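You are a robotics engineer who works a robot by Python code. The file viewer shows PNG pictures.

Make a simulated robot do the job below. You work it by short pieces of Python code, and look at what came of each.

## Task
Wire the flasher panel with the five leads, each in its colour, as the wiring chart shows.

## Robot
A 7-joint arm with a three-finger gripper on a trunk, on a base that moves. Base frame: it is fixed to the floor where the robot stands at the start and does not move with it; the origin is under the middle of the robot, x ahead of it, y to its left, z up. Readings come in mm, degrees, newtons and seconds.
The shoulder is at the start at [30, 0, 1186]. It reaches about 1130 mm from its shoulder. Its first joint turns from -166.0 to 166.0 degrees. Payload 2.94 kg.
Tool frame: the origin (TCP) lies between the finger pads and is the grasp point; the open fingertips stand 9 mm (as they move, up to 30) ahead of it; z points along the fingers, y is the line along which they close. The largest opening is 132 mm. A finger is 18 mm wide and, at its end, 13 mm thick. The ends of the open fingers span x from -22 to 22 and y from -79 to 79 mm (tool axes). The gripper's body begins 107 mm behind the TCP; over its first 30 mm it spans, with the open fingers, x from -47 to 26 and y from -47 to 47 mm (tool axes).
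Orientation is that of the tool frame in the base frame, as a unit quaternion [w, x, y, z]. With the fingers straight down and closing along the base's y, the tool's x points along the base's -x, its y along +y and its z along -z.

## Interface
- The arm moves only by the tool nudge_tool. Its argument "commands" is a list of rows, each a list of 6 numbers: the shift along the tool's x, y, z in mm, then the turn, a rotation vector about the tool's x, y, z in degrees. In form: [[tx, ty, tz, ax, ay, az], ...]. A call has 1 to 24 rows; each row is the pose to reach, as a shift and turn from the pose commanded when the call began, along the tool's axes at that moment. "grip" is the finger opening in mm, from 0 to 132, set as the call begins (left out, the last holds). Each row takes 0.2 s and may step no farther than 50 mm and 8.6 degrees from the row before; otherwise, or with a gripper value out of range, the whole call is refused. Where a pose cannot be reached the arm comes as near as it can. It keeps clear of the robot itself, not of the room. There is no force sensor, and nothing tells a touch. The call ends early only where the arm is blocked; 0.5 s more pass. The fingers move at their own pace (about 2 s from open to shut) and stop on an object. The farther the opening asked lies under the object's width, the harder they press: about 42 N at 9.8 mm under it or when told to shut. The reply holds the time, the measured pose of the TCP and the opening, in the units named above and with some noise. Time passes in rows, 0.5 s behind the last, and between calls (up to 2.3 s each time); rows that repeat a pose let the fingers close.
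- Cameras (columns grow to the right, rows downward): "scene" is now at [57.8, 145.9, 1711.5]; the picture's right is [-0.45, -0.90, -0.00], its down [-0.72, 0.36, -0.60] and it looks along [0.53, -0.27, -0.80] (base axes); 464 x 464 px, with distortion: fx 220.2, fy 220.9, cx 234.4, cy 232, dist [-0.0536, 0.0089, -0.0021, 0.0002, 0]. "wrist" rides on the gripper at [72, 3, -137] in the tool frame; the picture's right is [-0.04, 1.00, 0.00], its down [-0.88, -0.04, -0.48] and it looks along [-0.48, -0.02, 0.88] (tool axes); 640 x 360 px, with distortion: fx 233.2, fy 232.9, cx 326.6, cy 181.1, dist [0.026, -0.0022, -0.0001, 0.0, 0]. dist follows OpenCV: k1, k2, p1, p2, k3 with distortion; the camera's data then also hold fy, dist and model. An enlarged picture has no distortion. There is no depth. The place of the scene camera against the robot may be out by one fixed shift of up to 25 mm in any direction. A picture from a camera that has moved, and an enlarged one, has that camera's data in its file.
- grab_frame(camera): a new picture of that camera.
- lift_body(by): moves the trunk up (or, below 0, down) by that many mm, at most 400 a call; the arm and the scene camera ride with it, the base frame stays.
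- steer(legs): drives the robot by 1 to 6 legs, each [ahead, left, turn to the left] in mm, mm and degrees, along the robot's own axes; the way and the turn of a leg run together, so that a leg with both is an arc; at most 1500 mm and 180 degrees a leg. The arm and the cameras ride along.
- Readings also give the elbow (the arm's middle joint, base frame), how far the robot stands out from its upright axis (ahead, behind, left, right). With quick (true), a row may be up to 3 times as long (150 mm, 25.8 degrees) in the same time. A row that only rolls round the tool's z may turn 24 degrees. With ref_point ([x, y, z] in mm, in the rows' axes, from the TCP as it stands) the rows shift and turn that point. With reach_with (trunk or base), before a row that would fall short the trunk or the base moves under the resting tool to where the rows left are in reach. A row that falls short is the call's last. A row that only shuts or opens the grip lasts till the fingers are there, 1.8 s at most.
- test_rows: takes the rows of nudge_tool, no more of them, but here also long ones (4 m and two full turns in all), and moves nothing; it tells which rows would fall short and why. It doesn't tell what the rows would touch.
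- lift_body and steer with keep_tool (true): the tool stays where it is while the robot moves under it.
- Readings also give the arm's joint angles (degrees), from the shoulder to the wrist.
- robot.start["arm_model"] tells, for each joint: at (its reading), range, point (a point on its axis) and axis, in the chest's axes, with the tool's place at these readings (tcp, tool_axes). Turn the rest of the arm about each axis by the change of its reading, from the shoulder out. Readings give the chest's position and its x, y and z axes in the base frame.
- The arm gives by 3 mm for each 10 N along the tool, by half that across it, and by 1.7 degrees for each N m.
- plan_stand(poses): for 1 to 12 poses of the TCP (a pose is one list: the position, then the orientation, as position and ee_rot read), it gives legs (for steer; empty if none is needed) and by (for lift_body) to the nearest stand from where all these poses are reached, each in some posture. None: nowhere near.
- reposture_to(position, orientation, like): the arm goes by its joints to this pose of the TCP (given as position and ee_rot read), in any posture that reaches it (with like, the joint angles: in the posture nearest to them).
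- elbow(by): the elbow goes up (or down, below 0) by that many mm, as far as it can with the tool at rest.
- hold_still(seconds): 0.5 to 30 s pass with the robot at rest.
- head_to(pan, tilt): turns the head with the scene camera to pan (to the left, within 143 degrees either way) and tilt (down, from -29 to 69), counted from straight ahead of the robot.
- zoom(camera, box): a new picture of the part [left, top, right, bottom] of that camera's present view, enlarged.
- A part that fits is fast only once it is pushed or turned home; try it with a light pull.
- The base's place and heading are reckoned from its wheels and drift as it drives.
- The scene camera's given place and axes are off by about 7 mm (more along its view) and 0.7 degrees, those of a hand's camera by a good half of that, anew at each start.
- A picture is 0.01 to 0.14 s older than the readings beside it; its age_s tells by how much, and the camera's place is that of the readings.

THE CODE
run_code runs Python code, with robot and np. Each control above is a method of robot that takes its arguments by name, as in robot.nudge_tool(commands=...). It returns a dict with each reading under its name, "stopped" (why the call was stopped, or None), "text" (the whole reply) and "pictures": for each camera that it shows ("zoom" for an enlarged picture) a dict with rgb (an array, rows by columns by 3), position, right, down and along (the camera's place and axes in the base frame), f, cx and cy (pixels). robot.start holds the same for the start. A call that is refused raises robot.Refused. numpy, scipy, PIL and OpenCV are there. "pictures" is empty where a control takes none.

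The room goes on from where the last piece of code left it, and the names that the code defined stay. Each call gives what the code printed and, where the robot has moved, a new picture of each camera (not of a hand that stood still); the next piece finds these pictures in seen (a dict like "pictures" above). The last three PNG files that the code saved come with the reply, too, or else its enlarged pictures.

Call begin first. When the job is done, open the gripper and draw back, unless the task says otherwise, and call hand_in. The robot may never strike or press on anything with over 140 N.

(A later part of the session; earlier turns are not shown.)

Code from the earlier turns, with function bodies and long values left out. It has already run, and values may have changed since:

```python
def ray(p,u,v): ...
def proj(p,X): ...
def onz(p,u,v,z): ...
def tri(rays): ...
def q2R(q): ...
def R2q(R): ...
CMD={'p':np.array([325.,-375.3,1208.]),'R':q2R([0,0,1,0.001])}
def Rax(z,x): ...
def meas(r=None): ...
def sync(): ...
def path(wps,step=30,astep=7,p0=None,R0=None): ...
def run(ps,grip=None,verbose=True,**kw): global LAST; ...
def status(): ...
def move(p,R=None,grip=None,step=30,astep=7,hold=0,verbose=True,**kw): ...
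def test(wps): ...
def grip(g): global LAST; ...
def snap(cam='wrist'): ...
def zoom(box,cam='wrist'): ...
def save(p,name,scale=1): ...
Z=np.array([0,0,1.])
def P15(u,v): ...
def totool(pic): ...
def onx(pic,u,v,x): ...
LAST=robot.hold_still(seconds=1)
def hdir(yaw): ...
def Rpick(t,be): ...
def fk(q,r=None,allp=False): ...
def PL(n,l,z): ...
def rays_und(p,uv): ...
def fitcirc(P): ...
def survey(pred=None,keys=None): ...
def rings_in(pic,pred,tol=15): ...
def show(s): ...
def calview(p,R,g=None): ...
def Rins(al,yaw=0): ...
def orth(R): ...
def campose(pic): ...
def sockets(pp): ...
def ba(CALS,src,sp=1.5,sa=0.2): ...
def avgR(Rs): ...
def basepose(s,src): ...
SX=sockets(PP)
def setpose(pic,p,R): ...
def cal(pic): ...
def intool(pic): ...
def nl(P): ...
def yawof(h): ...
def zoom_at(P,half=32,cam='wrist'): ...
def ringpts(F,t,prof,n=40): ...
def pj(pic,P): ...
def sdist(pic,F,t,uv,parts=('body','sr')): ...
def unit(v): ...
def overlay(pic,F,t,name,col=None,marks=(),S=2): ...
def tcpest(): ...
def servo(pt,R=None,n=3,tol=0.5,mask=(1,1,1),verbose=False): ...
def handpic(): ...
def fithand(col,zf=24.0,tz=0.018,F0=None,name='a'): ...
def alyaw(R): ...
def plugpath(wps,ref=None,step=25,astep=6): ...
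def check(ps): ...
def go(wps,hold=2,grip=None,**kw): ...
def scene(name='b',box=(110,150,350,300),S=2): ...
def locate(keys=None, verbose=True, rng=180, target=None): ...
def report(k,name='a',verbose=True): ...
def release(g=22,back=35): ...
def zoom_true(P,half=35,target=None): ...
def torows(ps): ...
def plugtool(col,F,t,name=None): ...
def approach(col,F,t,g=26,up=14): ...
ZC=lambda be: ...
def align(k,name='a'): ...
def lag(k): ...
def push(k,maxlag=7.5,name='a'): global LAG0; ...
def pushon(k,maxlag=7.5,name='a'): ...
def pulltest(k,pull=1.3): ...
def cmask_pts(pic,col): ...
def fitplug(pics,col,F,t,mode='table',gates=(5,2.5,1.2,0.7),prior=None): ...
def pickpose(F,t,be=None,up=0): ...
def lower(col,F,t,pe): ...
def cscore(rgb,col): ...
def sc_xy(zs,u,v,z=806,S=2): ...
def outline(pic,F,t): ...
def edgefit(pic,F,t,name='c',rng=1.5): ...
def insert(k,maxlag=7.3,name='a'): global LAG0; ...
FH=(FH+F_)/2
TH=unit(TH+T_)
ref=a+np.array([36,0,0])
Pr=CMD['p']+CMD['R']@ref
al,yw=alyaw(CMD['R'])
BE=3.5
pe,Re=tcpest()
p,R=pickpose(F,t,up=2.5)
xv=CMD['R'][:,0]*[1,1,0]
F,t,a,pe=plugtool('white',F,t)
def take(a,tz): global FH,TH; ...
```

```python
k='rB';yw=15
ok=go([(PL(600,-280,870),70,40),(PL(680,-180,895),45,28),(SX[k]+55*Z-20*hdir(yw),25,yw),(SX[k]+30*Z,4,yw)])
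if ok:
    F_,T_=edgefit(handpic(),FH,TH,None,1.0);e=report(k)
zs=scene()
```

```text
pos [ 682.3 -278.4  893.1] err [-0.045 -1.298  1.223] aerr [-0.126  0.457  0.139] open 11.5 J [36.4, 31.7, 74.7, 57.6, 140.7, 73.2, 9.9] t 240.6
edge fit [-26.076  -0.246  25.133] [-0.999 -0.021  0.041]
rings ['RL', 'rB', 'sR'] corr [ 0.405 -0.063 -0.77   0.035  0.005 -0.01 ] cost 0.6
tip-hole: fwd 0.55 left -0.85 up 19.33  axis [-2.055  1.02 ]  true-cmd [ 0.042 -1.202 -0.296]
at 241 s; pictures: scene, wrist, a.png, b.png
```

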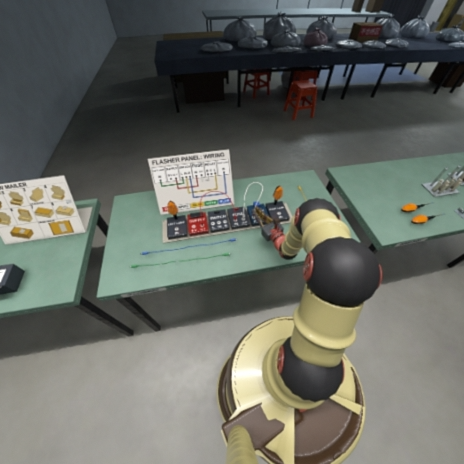

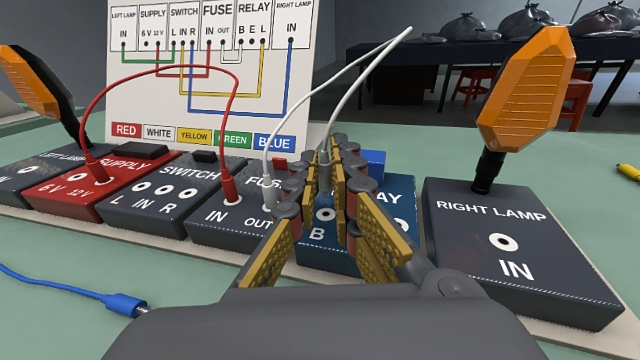

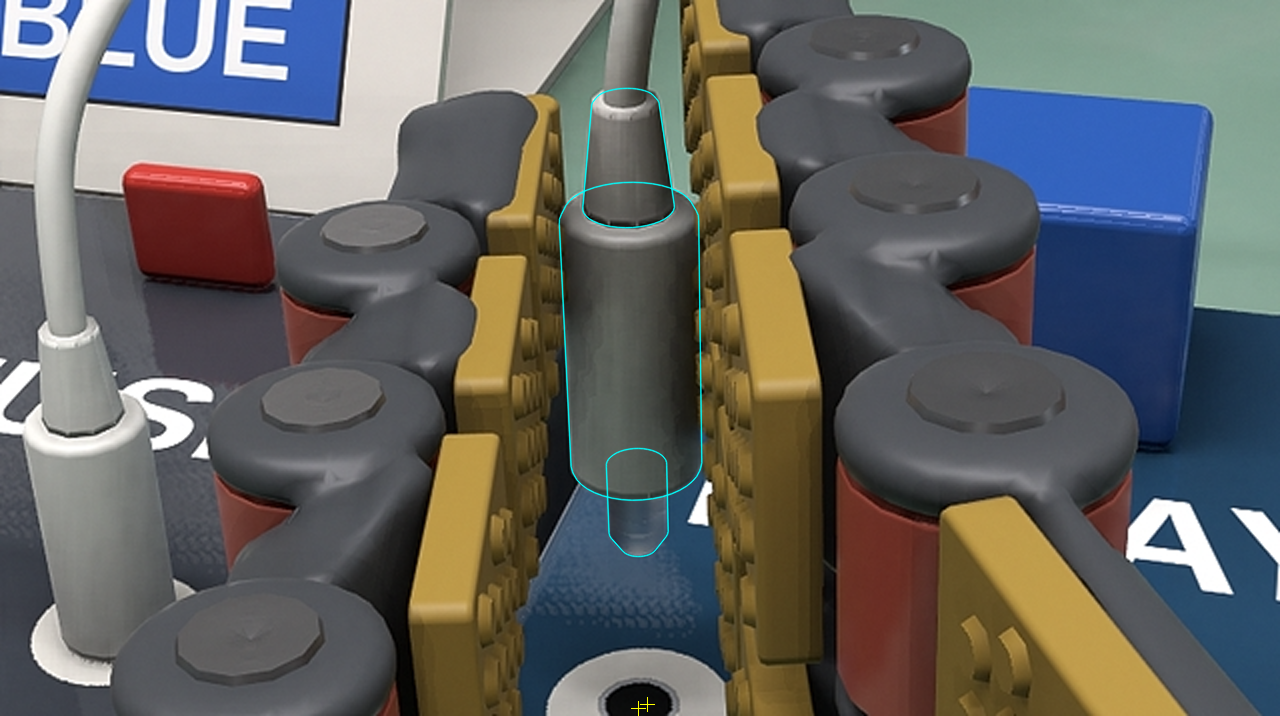

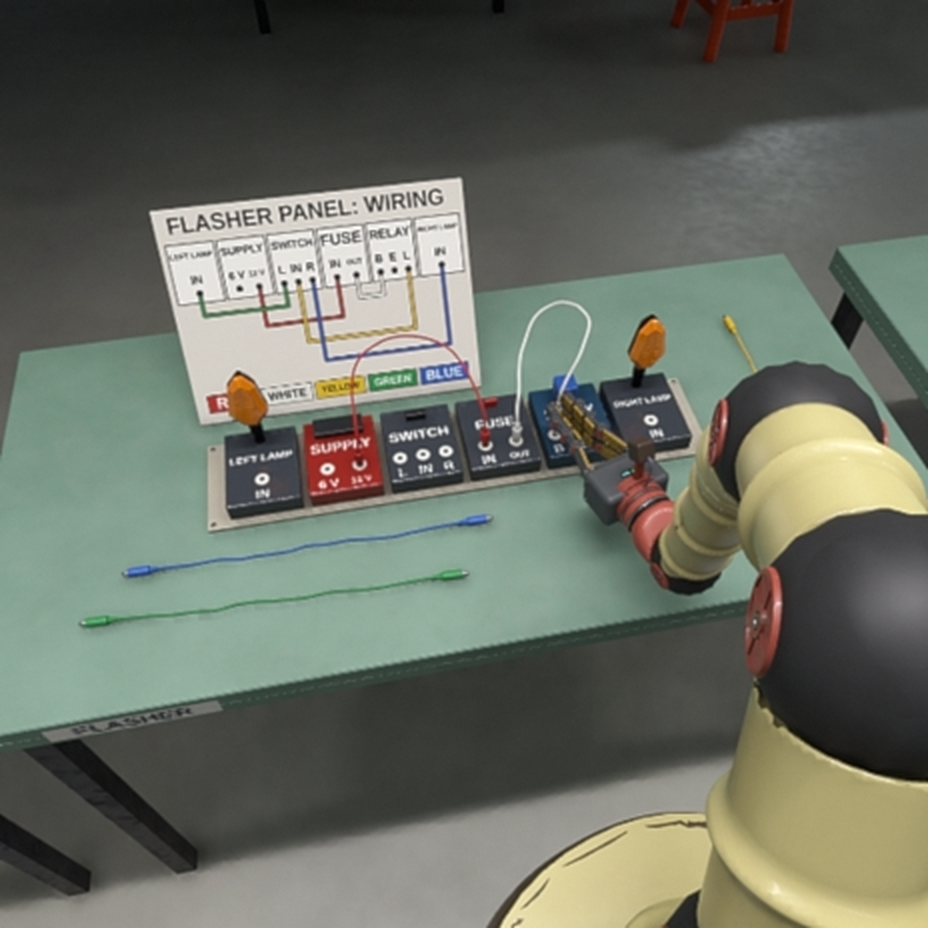

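```python
locate.__defaults__=(None,True,330,None)
e=align(k,'b')
res=insert(k)
print(LAST['trunk travel left (down, up)'],LAST['elbow'])
```

```text
tip-hole: fwd 0.54 left -0.79 up 19.34  axis [-2.063  0.993]  true-cmd [ 0.041 -1.12  -0.282]
tip-hole: fwd -0.01 left -0.12 up 3.96  axis [-1.742  0.851]  true-cmd [-0.175 -1.169 -0.449]
tip-hole: fwd 0.57 left 0.43 up 1.67  axis [-1.762  0.861]  true-cmd [ 0.399 -0.718 -1.568]
tip-hole: fwd 0.15 left 0.01 up 1.87  axis [-1.771  0.854]  true-cmd [ 0.468 -0.771 -1.368]
tip-hole: fwd 0.15 left 0.01 up 1.87  axis [-1.771  0.853]  true-cmd [ 0.468 -0.77  -1.367]
mouth depth -1.23 lag 0.97 fwd -0.25 left 0.04
depth -2.87 lag 2.33 side 0.26
depth -4.02 lag 4.18 side 0.25
depth -7.33 lag 3.87 side 0.04
depth -8.77 lag 5.44 side 0.04
depth -8.80 lag 7.57 side 0.08
tip-hole: fwd 0.08 left -0.02 up -8.80  axis [-0.86   0.788]  true-cmd [-0.178 -0.859  5.828]
[-277.0, 263.0] [296.7, -193.2, 1269.8]
at 246 s; pictures: scene, wrist, b.png, a.png
```

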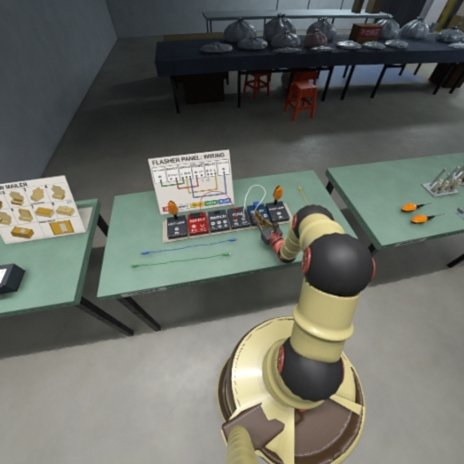

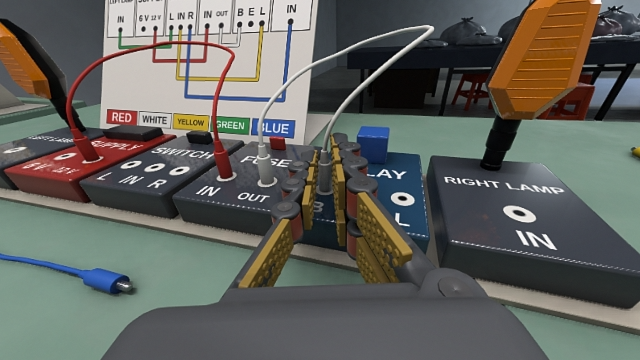

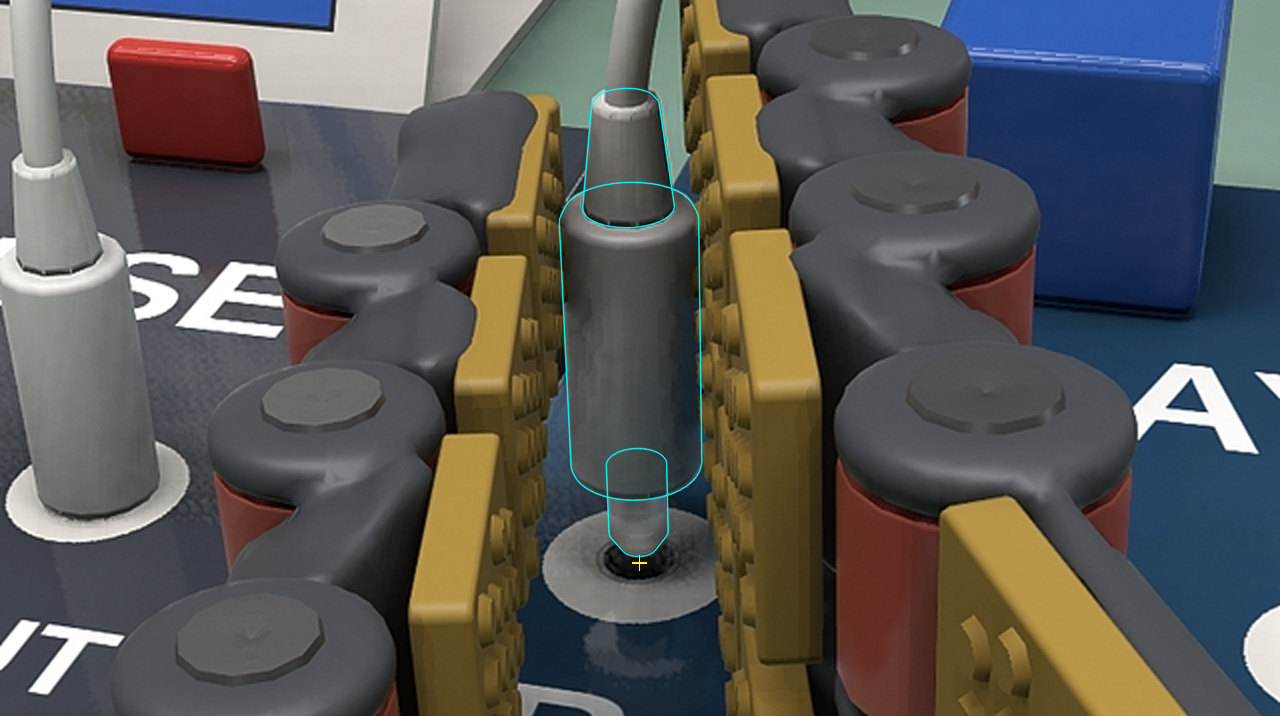

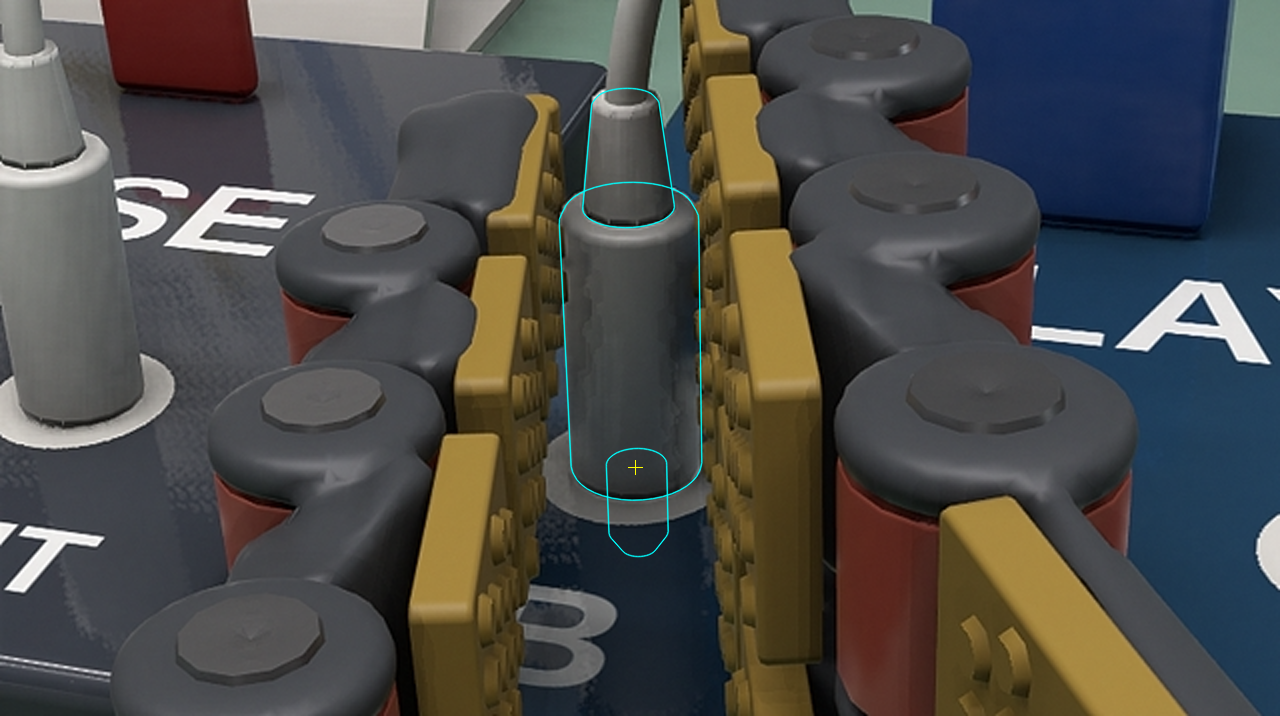

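```python
if pulltest(k)<0.5:
    release(20)
    go([(PL(660,-130,900),10,15),(PL(600,-250,930),45,25),(PL(520,-460,880),92,10)],grip=28)
zs=scene()
```

```text
pull: depth -8.80 -> -8.69 lag -1.19
pos [ 681.9 -277.   864.7] err [ 0.584 -0.41   0.489] aerr [-0.044 -0.028  0.056] open 20.4 J [36.4, 36.7, 74.1, 54.5, 141.0, 74.7, 9.0] t 249.0
pos [ 646.4 -277.2  876.3] err [0.079 0.001 0.589] aerr [-0.045  0.05   0.055] open 20.4 J [38.9, 32.2, 76.5, 58.9, 138.8, 76.8, 7.9] t 251.1
pos [ 420.4 -575.8  902.1] err [ 1.371 -1.863 -1.013] aerr [-0.18   0.185 -0.124] open 28.6 J [55.2, 44.0, 19.1, 72.0, -2.4, 45.8, 130.6] t 256.5
at 257 s; pictures: scene, wrist, b.png
```

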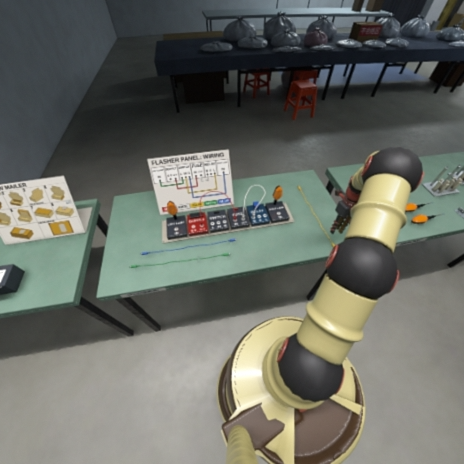

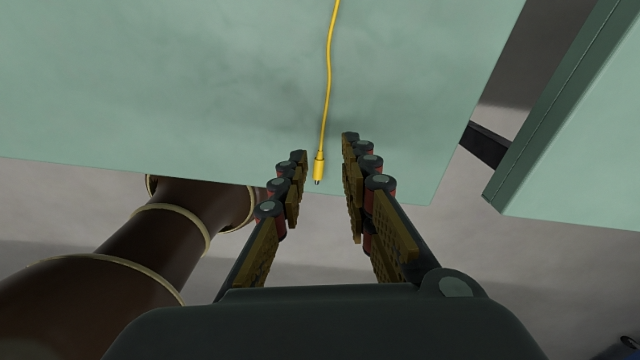

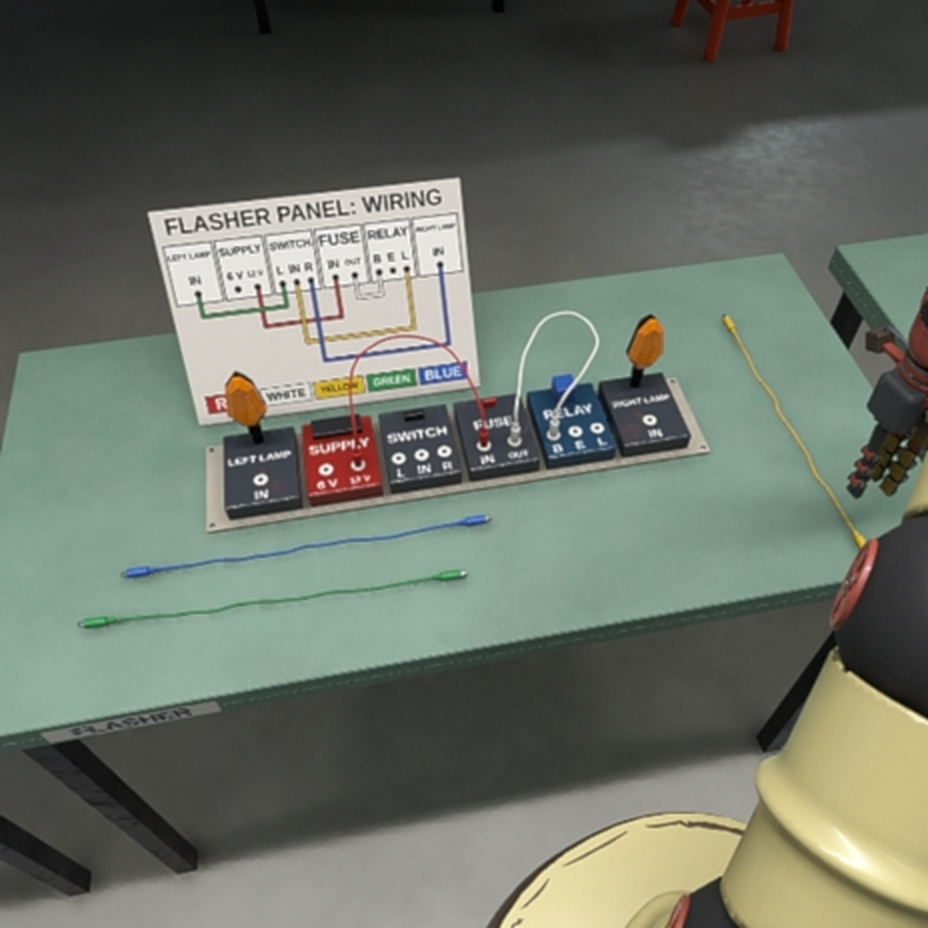

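```python
f=cal(snap());F=onz(f,317,179,806);t=unit(F-onz(f,320,158,806))
zp=zoom_at(F-13*t,35);F,t=fitplug(zp,'yellow',F,t);print(nl(F),yawof(t));overlay(zp,F,t,'c','yellow')
yw=yawof(t)%360;C=F-13*t;ref=np.array([0,0,23.])
go([(C+50*Z,90,yw)],ref=ref,grip=26)
F,t,a,pe=plugtool('yellow',F,t,'a')
```

```text
fit n [268] rms 0.075 bias 0.06 | [ 488.507 -455.862  806.   ] -179.16474335351216
pos [ 378.1 -563.6  879.3] err [ 1.729 -0.138  0.3  ] aerr [ 0.127  0.101 -0.047] open 26.3 J [58.5, 40.5, 23.2, 77.1, 0.0, 39.0, -45.1] t 263.2
fit n [264] rms 0.268 bias 0.28 | plug [ 491.645 -455.585  806.   ] yaw -178.9 in tool [11.063  1.016 73.31 ] [ 1.    -0.005  0.002] tcp z 879.29
at 263 s; pictures: scene, wrist, c.png, a.png
```

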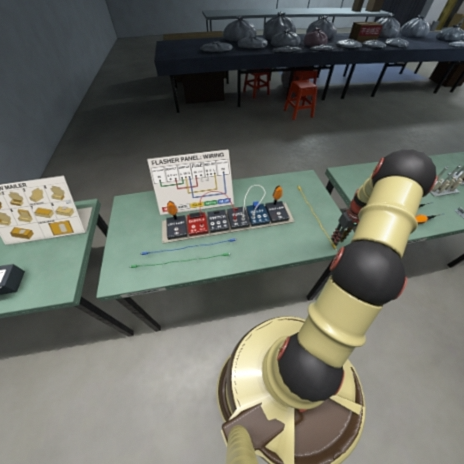

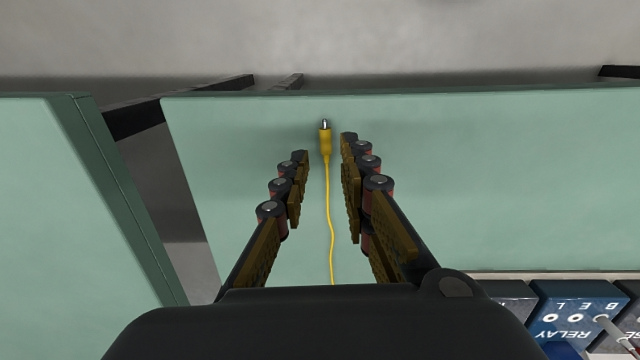

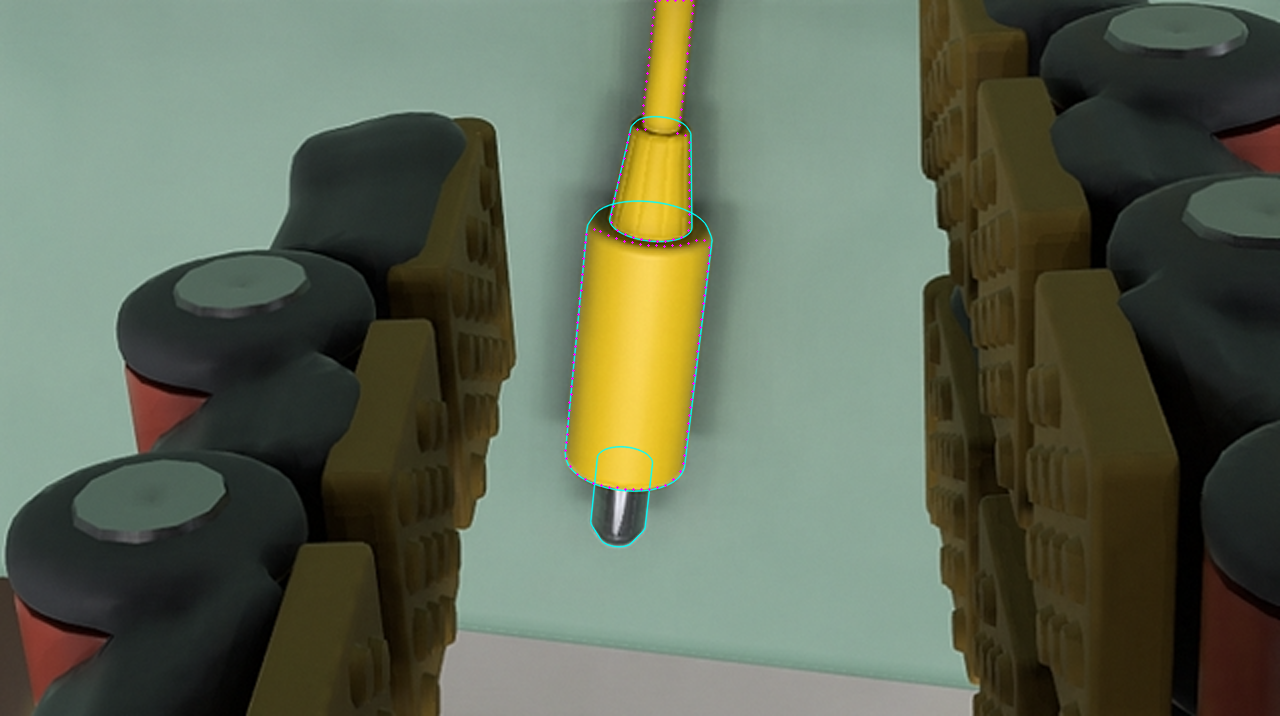

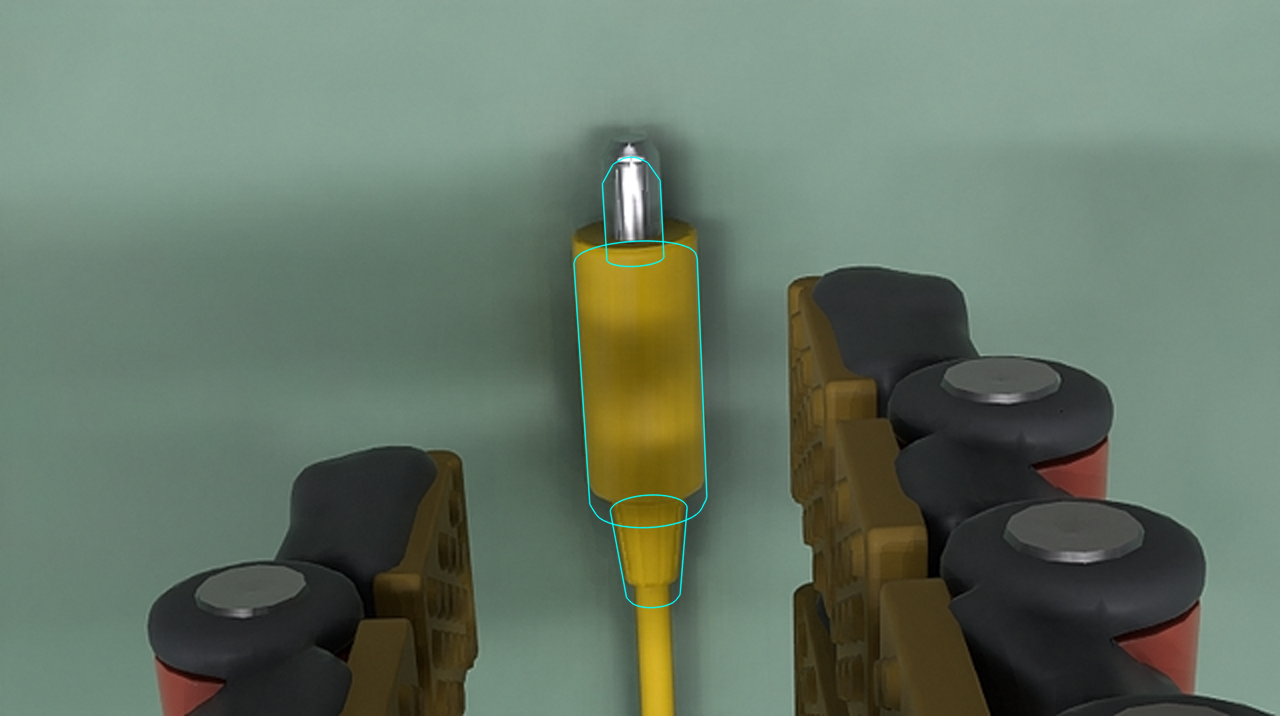

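```python
move(CMD['p']+(830.2-pe[2])*Z,step=10,hold=1)
grip(4)
go([(PL(490,-456,816),90,181),(PL(390,-440,818),90,170),(PL(380,-340,818),90,150),(PL(410,-200,818),90,130)],ref=ref,step=20,hold=1)
zs=scene()
```

```text
pos [ 376.4 -562.5  829.9] err [ 0.029  0.962 -0.013] aerr [ 0.127  0.101 -0.161] open 26.3 J [58.4, 44.8, 24.5, 75.0, 0.0, 35.7, -45.0] t 264.6
pos [ 376.7 -562.8  829.7] err [ 0.329  0.662 -0.213] aerr [ 0.088 -0.241  0.307] open 12.0 J [58.5, 44.7, 24.6, 75.0, 0.4, 35.4, -45.9] t 266.2
pos [ 350.2 -292.7  840.2] err [ 0.763  0.547 -0.8  ] aerr [0.024 0.255 0.147] open 12.0 J [42.6, 20.4, 38.8, 107.0, -0.2, 13.8, 21.5] t 271.0
at 271 s; pictures: scene, wrist, b.png
```

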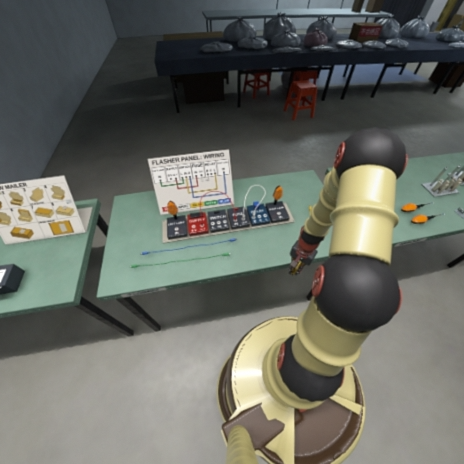

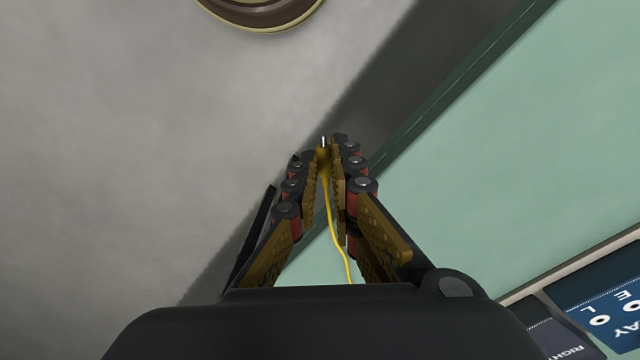

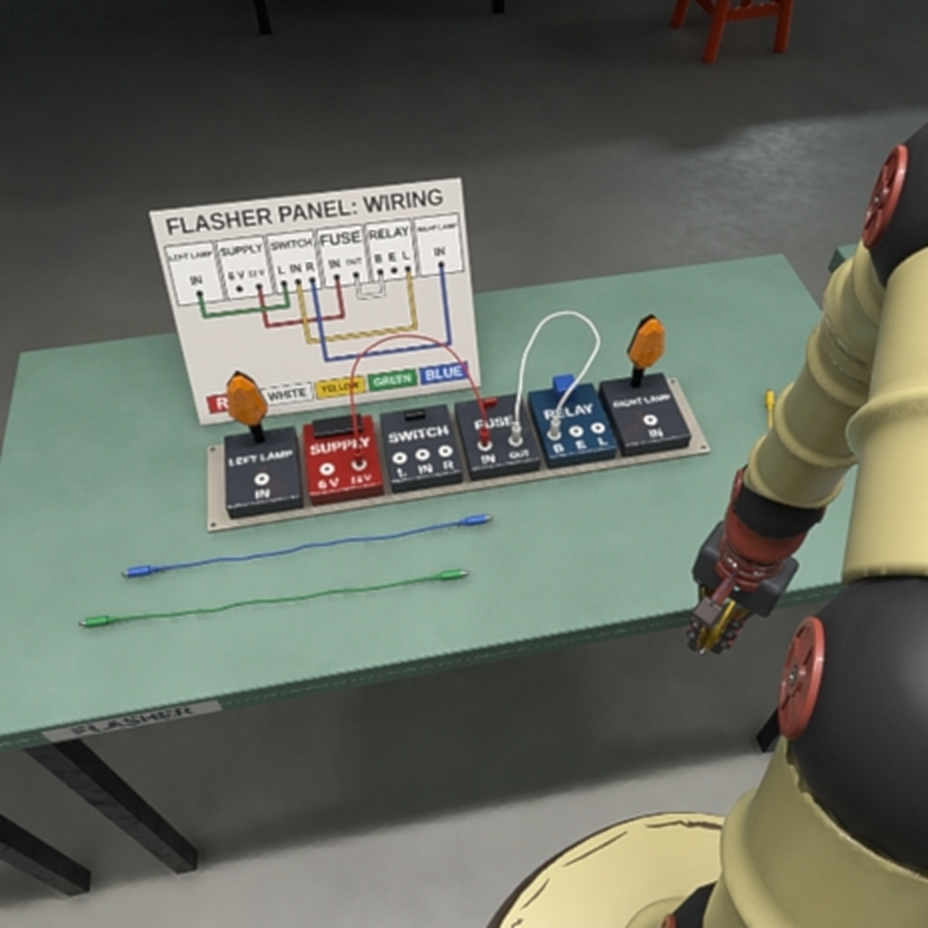

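```python
go([(PL(445,-90,820),90,120),(PL(485,50,818),90,108),(PL(520,200,816),90,98)],ref=ref,step=20,hold=1)
zs=scene()
```

```text
pos [553.2  68.2 837.6] err [ 0.262 -0.06  -1.4  ] aerr [ 0.008  0.162 -0.   ] open 12.0 J [-7.3, 28.7, 34.4, 94.2, 0.1, 22.6, 103.2] t 276.6
at 277 s; pictures: scene, wrist, b.png
```

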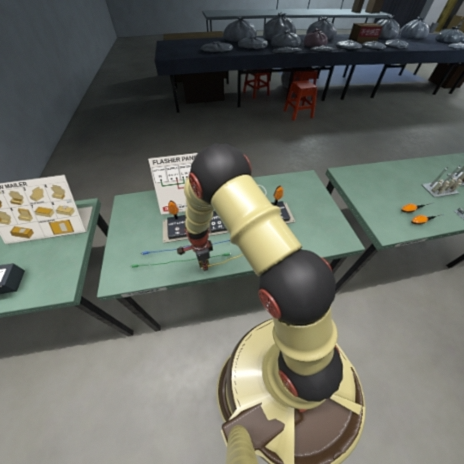

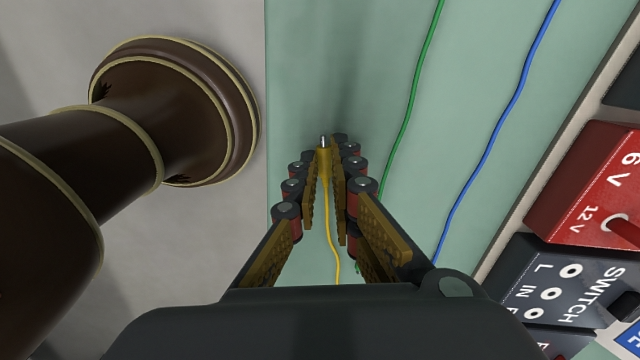

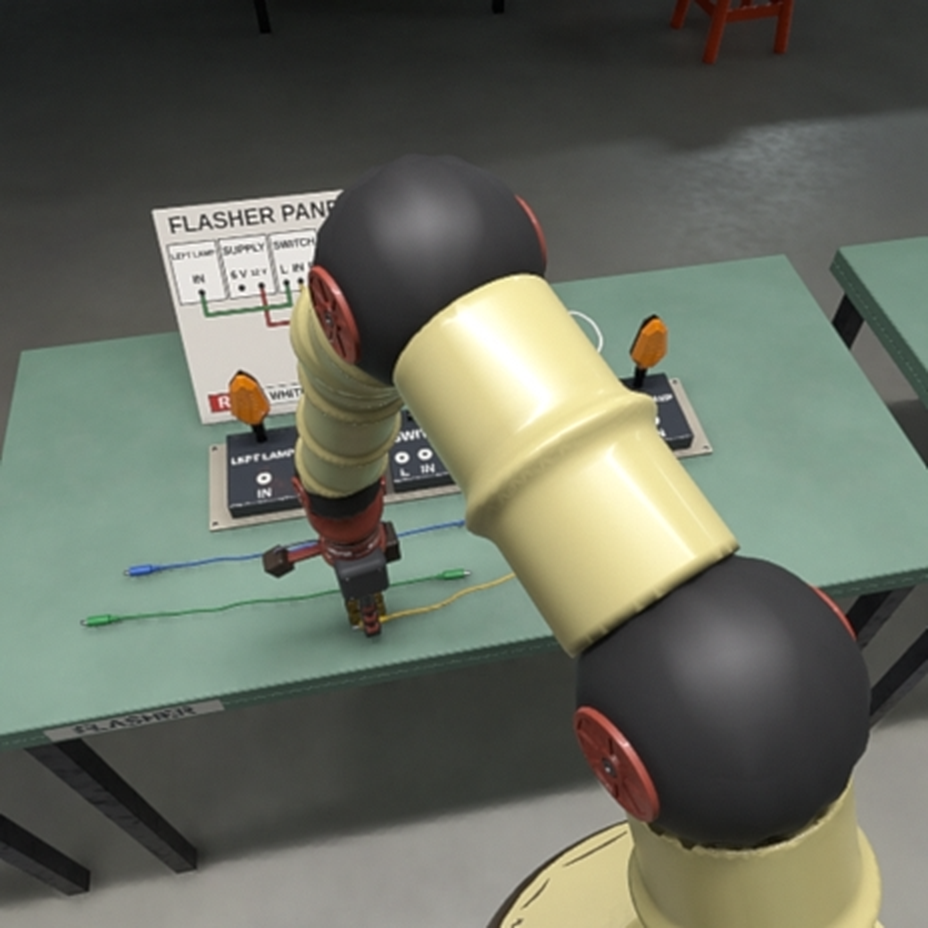

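```python
go([(PL(527,200,807),90,98)],ref=ref,step=6,hold=1)
grip(22);move(CMD['p']+50*Z,step=15,hold=1,verbose=False)
F=PL(527,200,806)+13*hdir(98);t=hdir(98)
go([(F+55*Z,93.5,278)],grip=28)
zp=zoom_at(F-13*t,40);F,t=fitplug(zp,'yellow',F,t,gates=(9,5,2.5,1.2,.7));print(nl(F),yawof(t));overlay(zp,F,t,'a')
```

```text
pos [560.5  66.9 829.4] err [ 0.77   0.334 -0.6  ] aerr [ 0.017  0.324 -0.   ] open 12.0 J [-7.0, 30.1, 34.3, 92.8, 0.1, 22.6, 102.9] t 277.4
pos [560.7  66.9 829.1] err [ 0.97   0.334 -0.9  ] aerr [-0.068  0.247 -0.   ] open 21.5 J [-7.0, 30.3, 34.3, 92.7, 0.1, 22.8, 102.9] t 278.1
pos [559.9  52.9 882.3] err [ 1.572 -0.321 -1.129] aerr [-0.253  0.029  0.162] open 27.9 J [-3.9, 22.9, 35.1, 95.0, 7.5, 26.5, -87.0] t 286.5
fit n [246] rms 0.081 bias 0.26 | [525.952 213.515 806.   ] 96.64893437495857
at 287 s; pictures: scene, wrist, a.png
```

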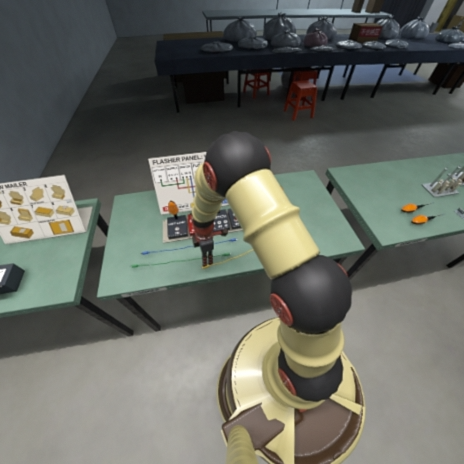

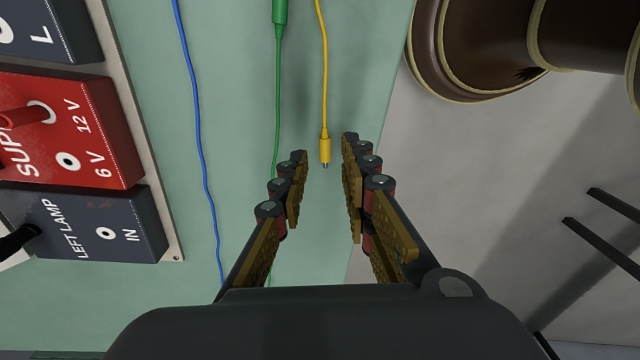

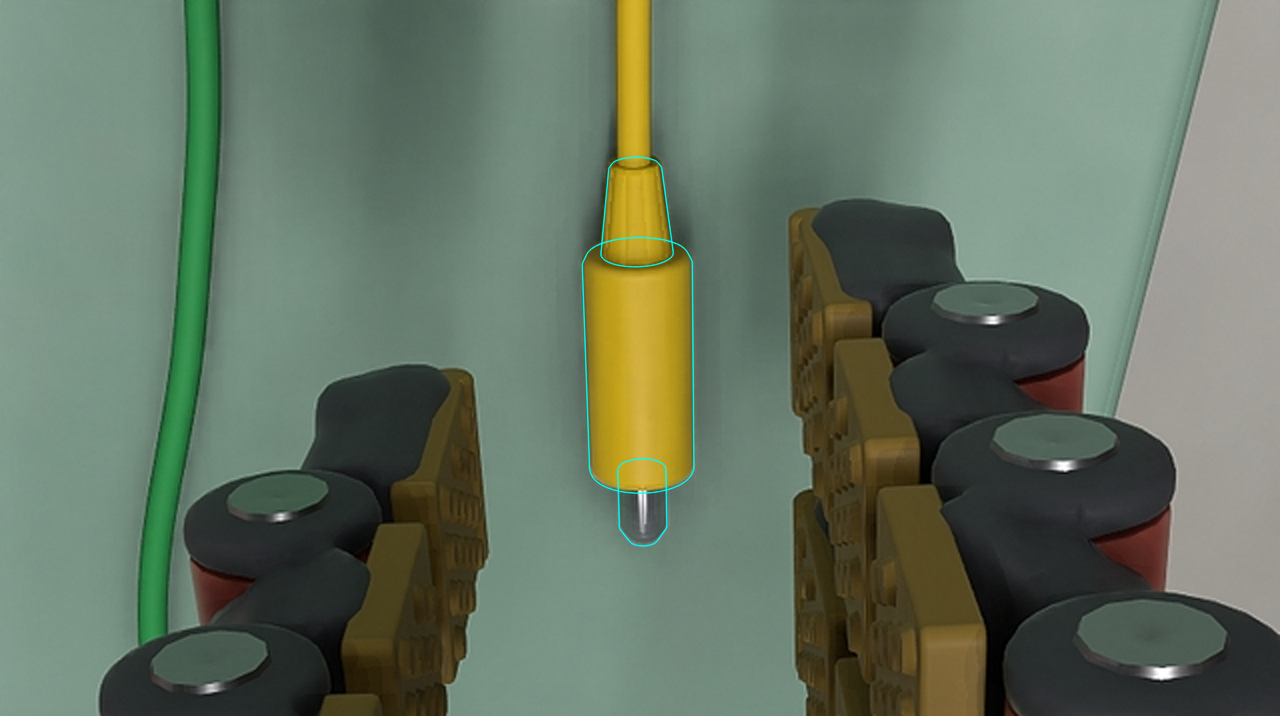

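```python
def pick(col,F,t,g=22):
    p,R=pickpose(F,t,up=22); move(p,R,grip=g,step=15,hold=1,verbose=False)
    F,t,a,pe=plugtool(col,F,t)
    p,R=pickpose(F,t,up=5); move(p+(CMD['p']-pe)*[1,1,0.5],R,step=8,hold=1,verbose=False)
    def ef(name):
        pe,Re=tcpest();a,tt=edgefit(handpic(),Re.T@(F-pe),Re.T@t,name,2.5);return pe,Re,a,tt
    pe,Re,a,tt=ef(None)
    F=pe+Re@a;pt,R=pickpose(F*[1,1,0]+806*Z,t)
    move(CMD['p']+(pt-pe)-0.5*Z,R,step=4,hold=1,verbose=False)
    pe,Re,a,tt=ef('a');print('tcp z',pe[2])
    if pe[2]>ZC(BE)+0.6:
        move(CMD['p']-(pe[2]-ZC(BE)+0.3)*Z,hold=1,verbose=False);pe,Re,a,tt=ef('a');print('tcp z',pe[2])
    return F,t,a
F,t,a=pick('yellow',F,t)
if -27.5<a[0]<-24.3 and abs(a[1])<2.5:
    a[2]=np.clip(a[2],25.0,26.5);take(a,np.sin(np.radians(BE))-0.02)
```

```text
fit n [268] rms 0.243 bias 0.56 | plug [525.179 213.901 806.   ] yaw 97.2 in tool [-25.714   0.125  47.043] [-0.998  0.009  0.06 ] tcp z 851.41
edge fit [-22.793   0.333  30.417] [-0.999 -0.009  0.054]
edge fit [-25.701  -0.706  25.802] [-0.999 -0.009  0.053]
tcp z 830.3538278743878
pos [558.   52.  830.1] err [-0.049 -0.947 -0.829] aerr [-0.077  0.215 -0.096] open 12.1 J [-3.9, 28.1, 37.3, 92.0, 9.0, 22.0, -87.6] t 290.6
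pos [557.8  52.6 829.1] err [-0.249 -0.347 -1.829] aerr [-0.077  0.215 -0.096] open 12.1 J [-3.9, 28.2, 37.2, 91.9, 8.9, 22.2, -87.5] t 291.4
edge fit [-25.97   -0.185  25.802] [-0.999 -0.017  0.041]
at 293 s; pictures: scene, wrist, a.png, c.png
```

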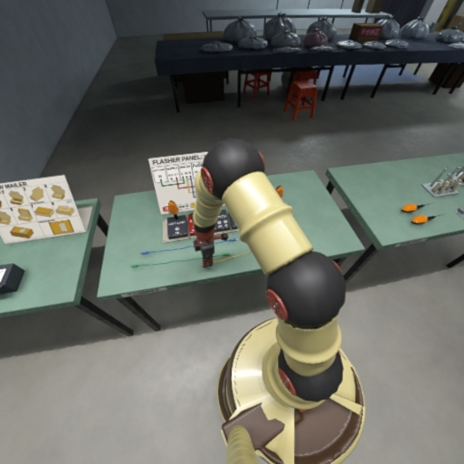

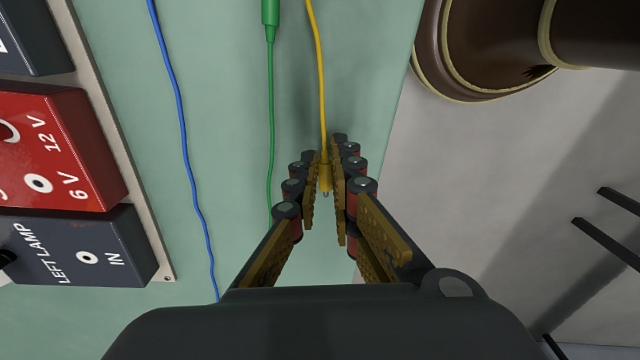

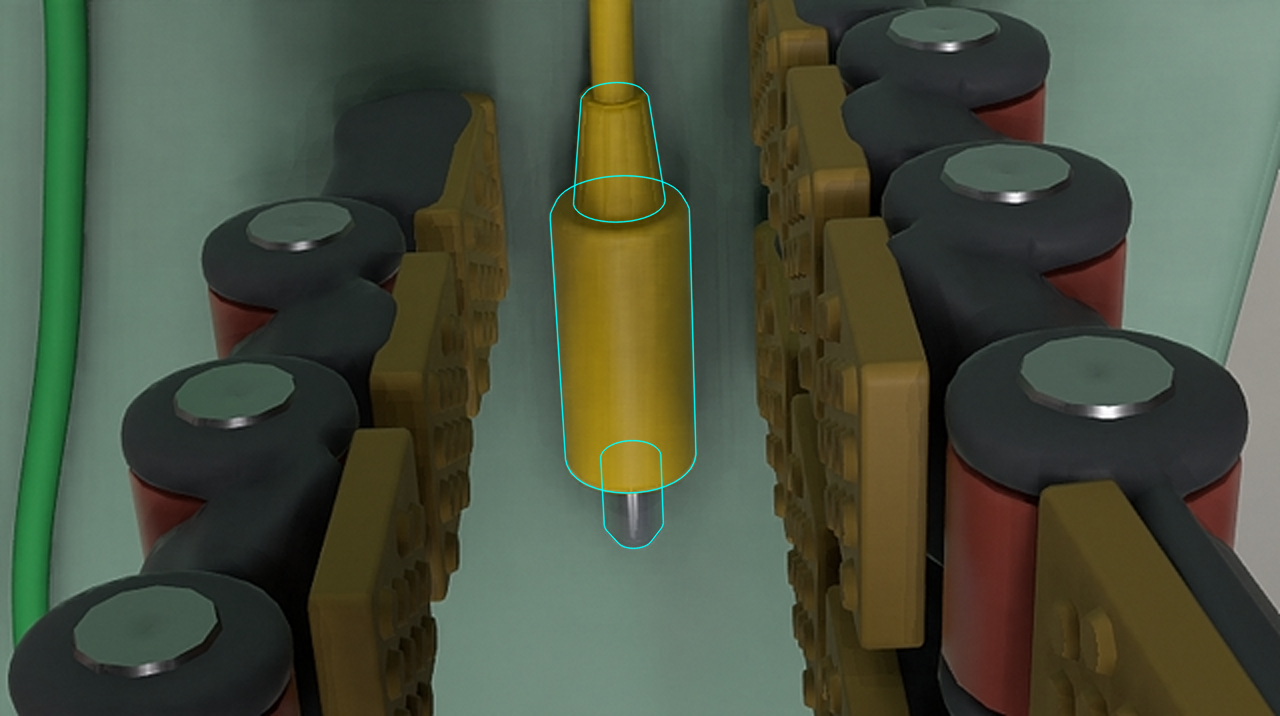

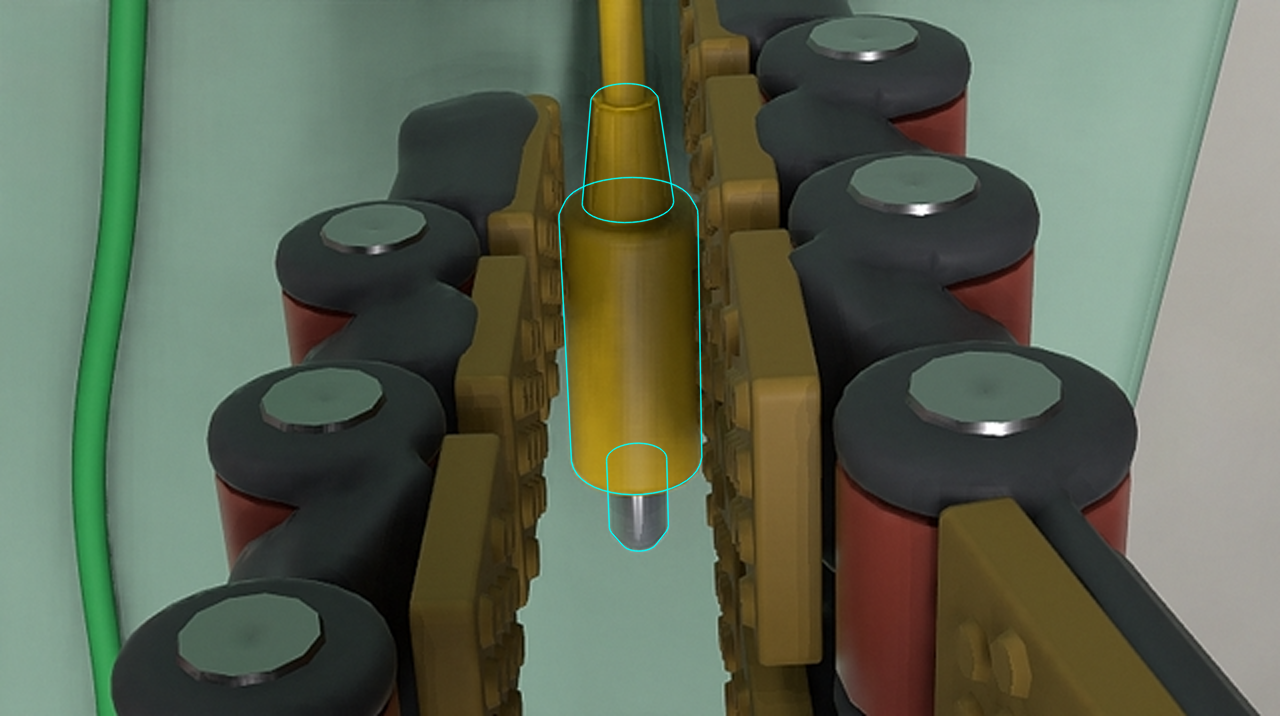

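```python
k='sI';yw=-15
ok=go([(PL(560,150,875),65,-80),(PL(660,95,900),10,-45),(SX[k]+45*Z-25*hdir(yw),5,yw),(SX[k]+30*Z,4,yw)])
if ok:
    F_,T_=edgefit(handpic(),FH,TH,None,1.0);e=report(k)
zs=scene()
```

```text
pos [735.8 -85.  891.9] err [ 2.177 -0.683  0.023] aerr [-0.059  0.202  0.067] open 12.1 J [-5.2, 42.7, 52.2, 77.3, -145.4, 79.7, -4.4] t 298.5
edge fit [-26.021  -0.258  25.802] [-0.999 -0.023  0.041]
rings ['RL', 'rL', 'rE', '6', 'LL'] corr [ 0.382  0.255 -0.989  0.01   0.023  0.044] cost 1.3
tip-hole: fwd 3.32 left 0.47 up 18.81  axis [-1.815  0.815]  true-cmd [ 1.801 -0.787 -1.028]
at 299 s; pictures: scene, wrist, a.png, b.png
```

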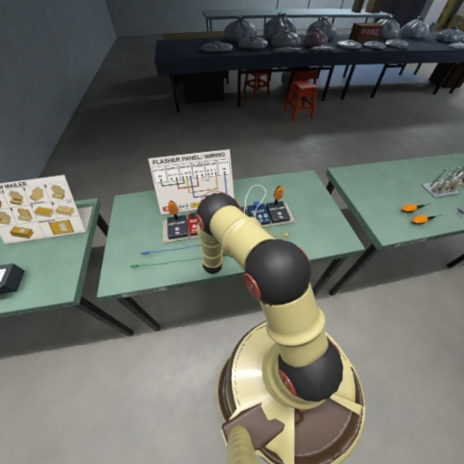

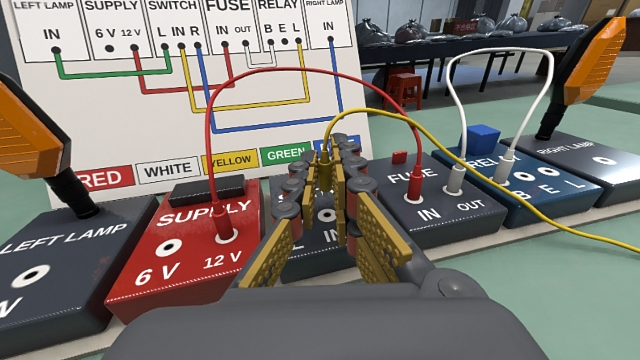

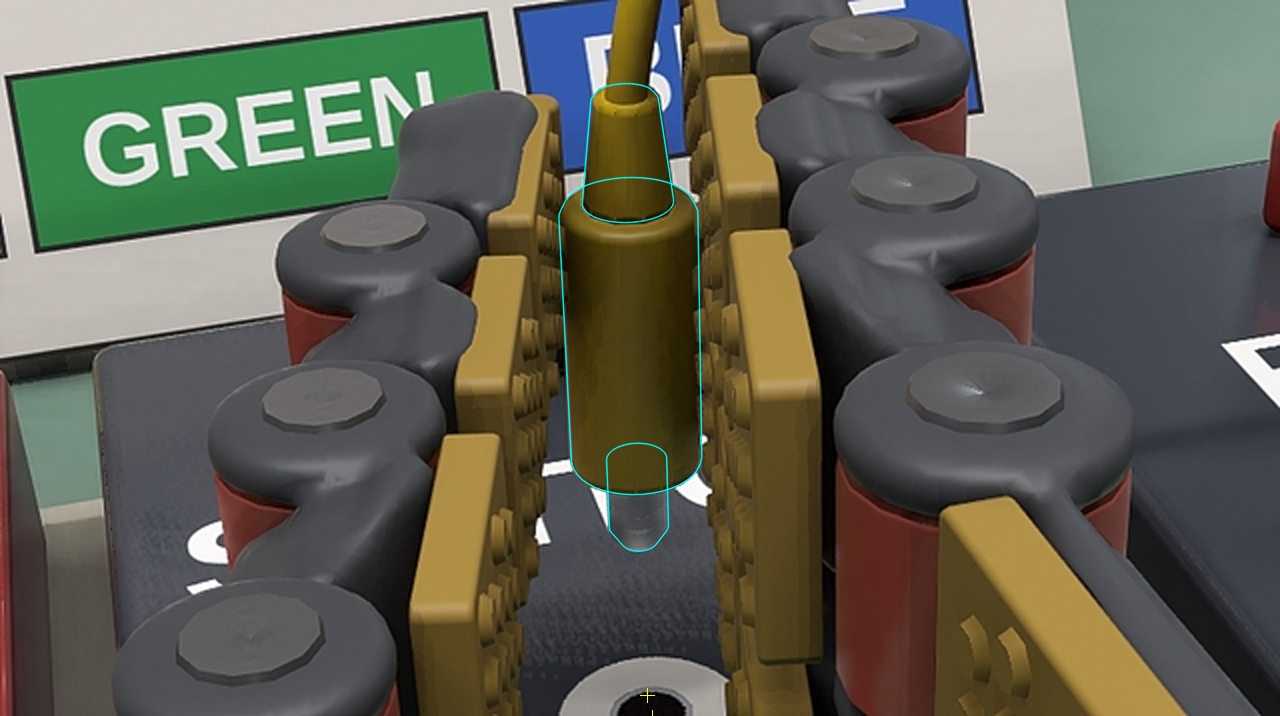

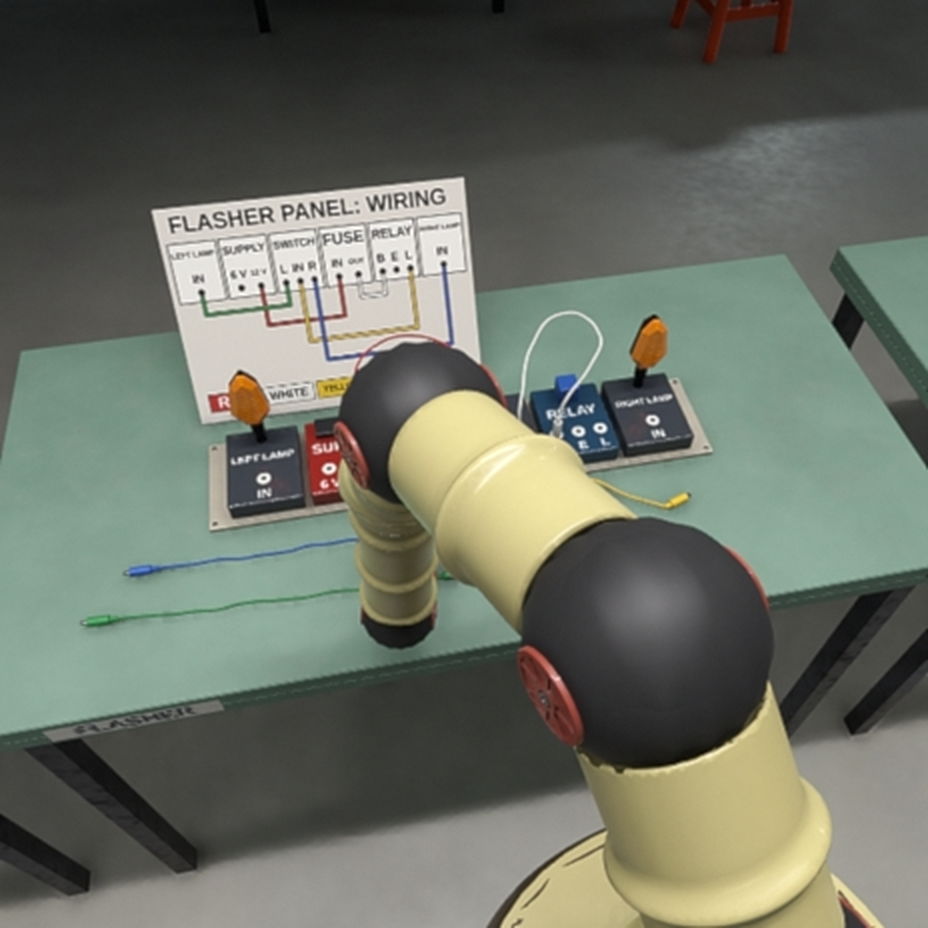

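```python
e=align(k,'b')
res=insert(k)
```

```text
tip-hole: fwd 3.32 left 0.47 up 18.81  axis [-1.815  0.815]  true-cmd [ 1.801 -0.789 -1.028]
tip-hole: fwd -0.35 left -0.05 up 4.03  axis [-1.731  0.853]  true-cmd [ 1.405 -0.663 -1.028]
tip-hole: fwd -0.89 left 0.22 up 3.17  axis [-1.811  0.815]  true-cmd [ 0.844 -0.063 -0.62 ]
tip-hole: fwd 0.08 left -0.02 up 0.82  axis [-1.769  0.825]  true-cmd [ 0.98  -0.204 -1.817]
tip-hole: fwd 0.09 left -0.00 up 0.81  axis [-1.768  0.823]  true-cmd [ 0.993 -0.191 -1.825]
mouth depth -1.20 lag 1.00 fwd -0.12 left -0.11
depth -2.77 lag 2.43 side 0.17
depth -4.23 lag 3.97 side 0.12
depth -8.68 lag 2.52 side 0.22
depth -8.67 lag 5.54 side 0.08
depth -8.71 lag 7.56 side 0.15
tip-hole: fwd 0.09 left 0.11 up -8.70  axis [-0.735  0.857]  true-cmd [0.485 0.24  5.308]
at 305 s; pictures: scene, wrist, b.png, a.png
```

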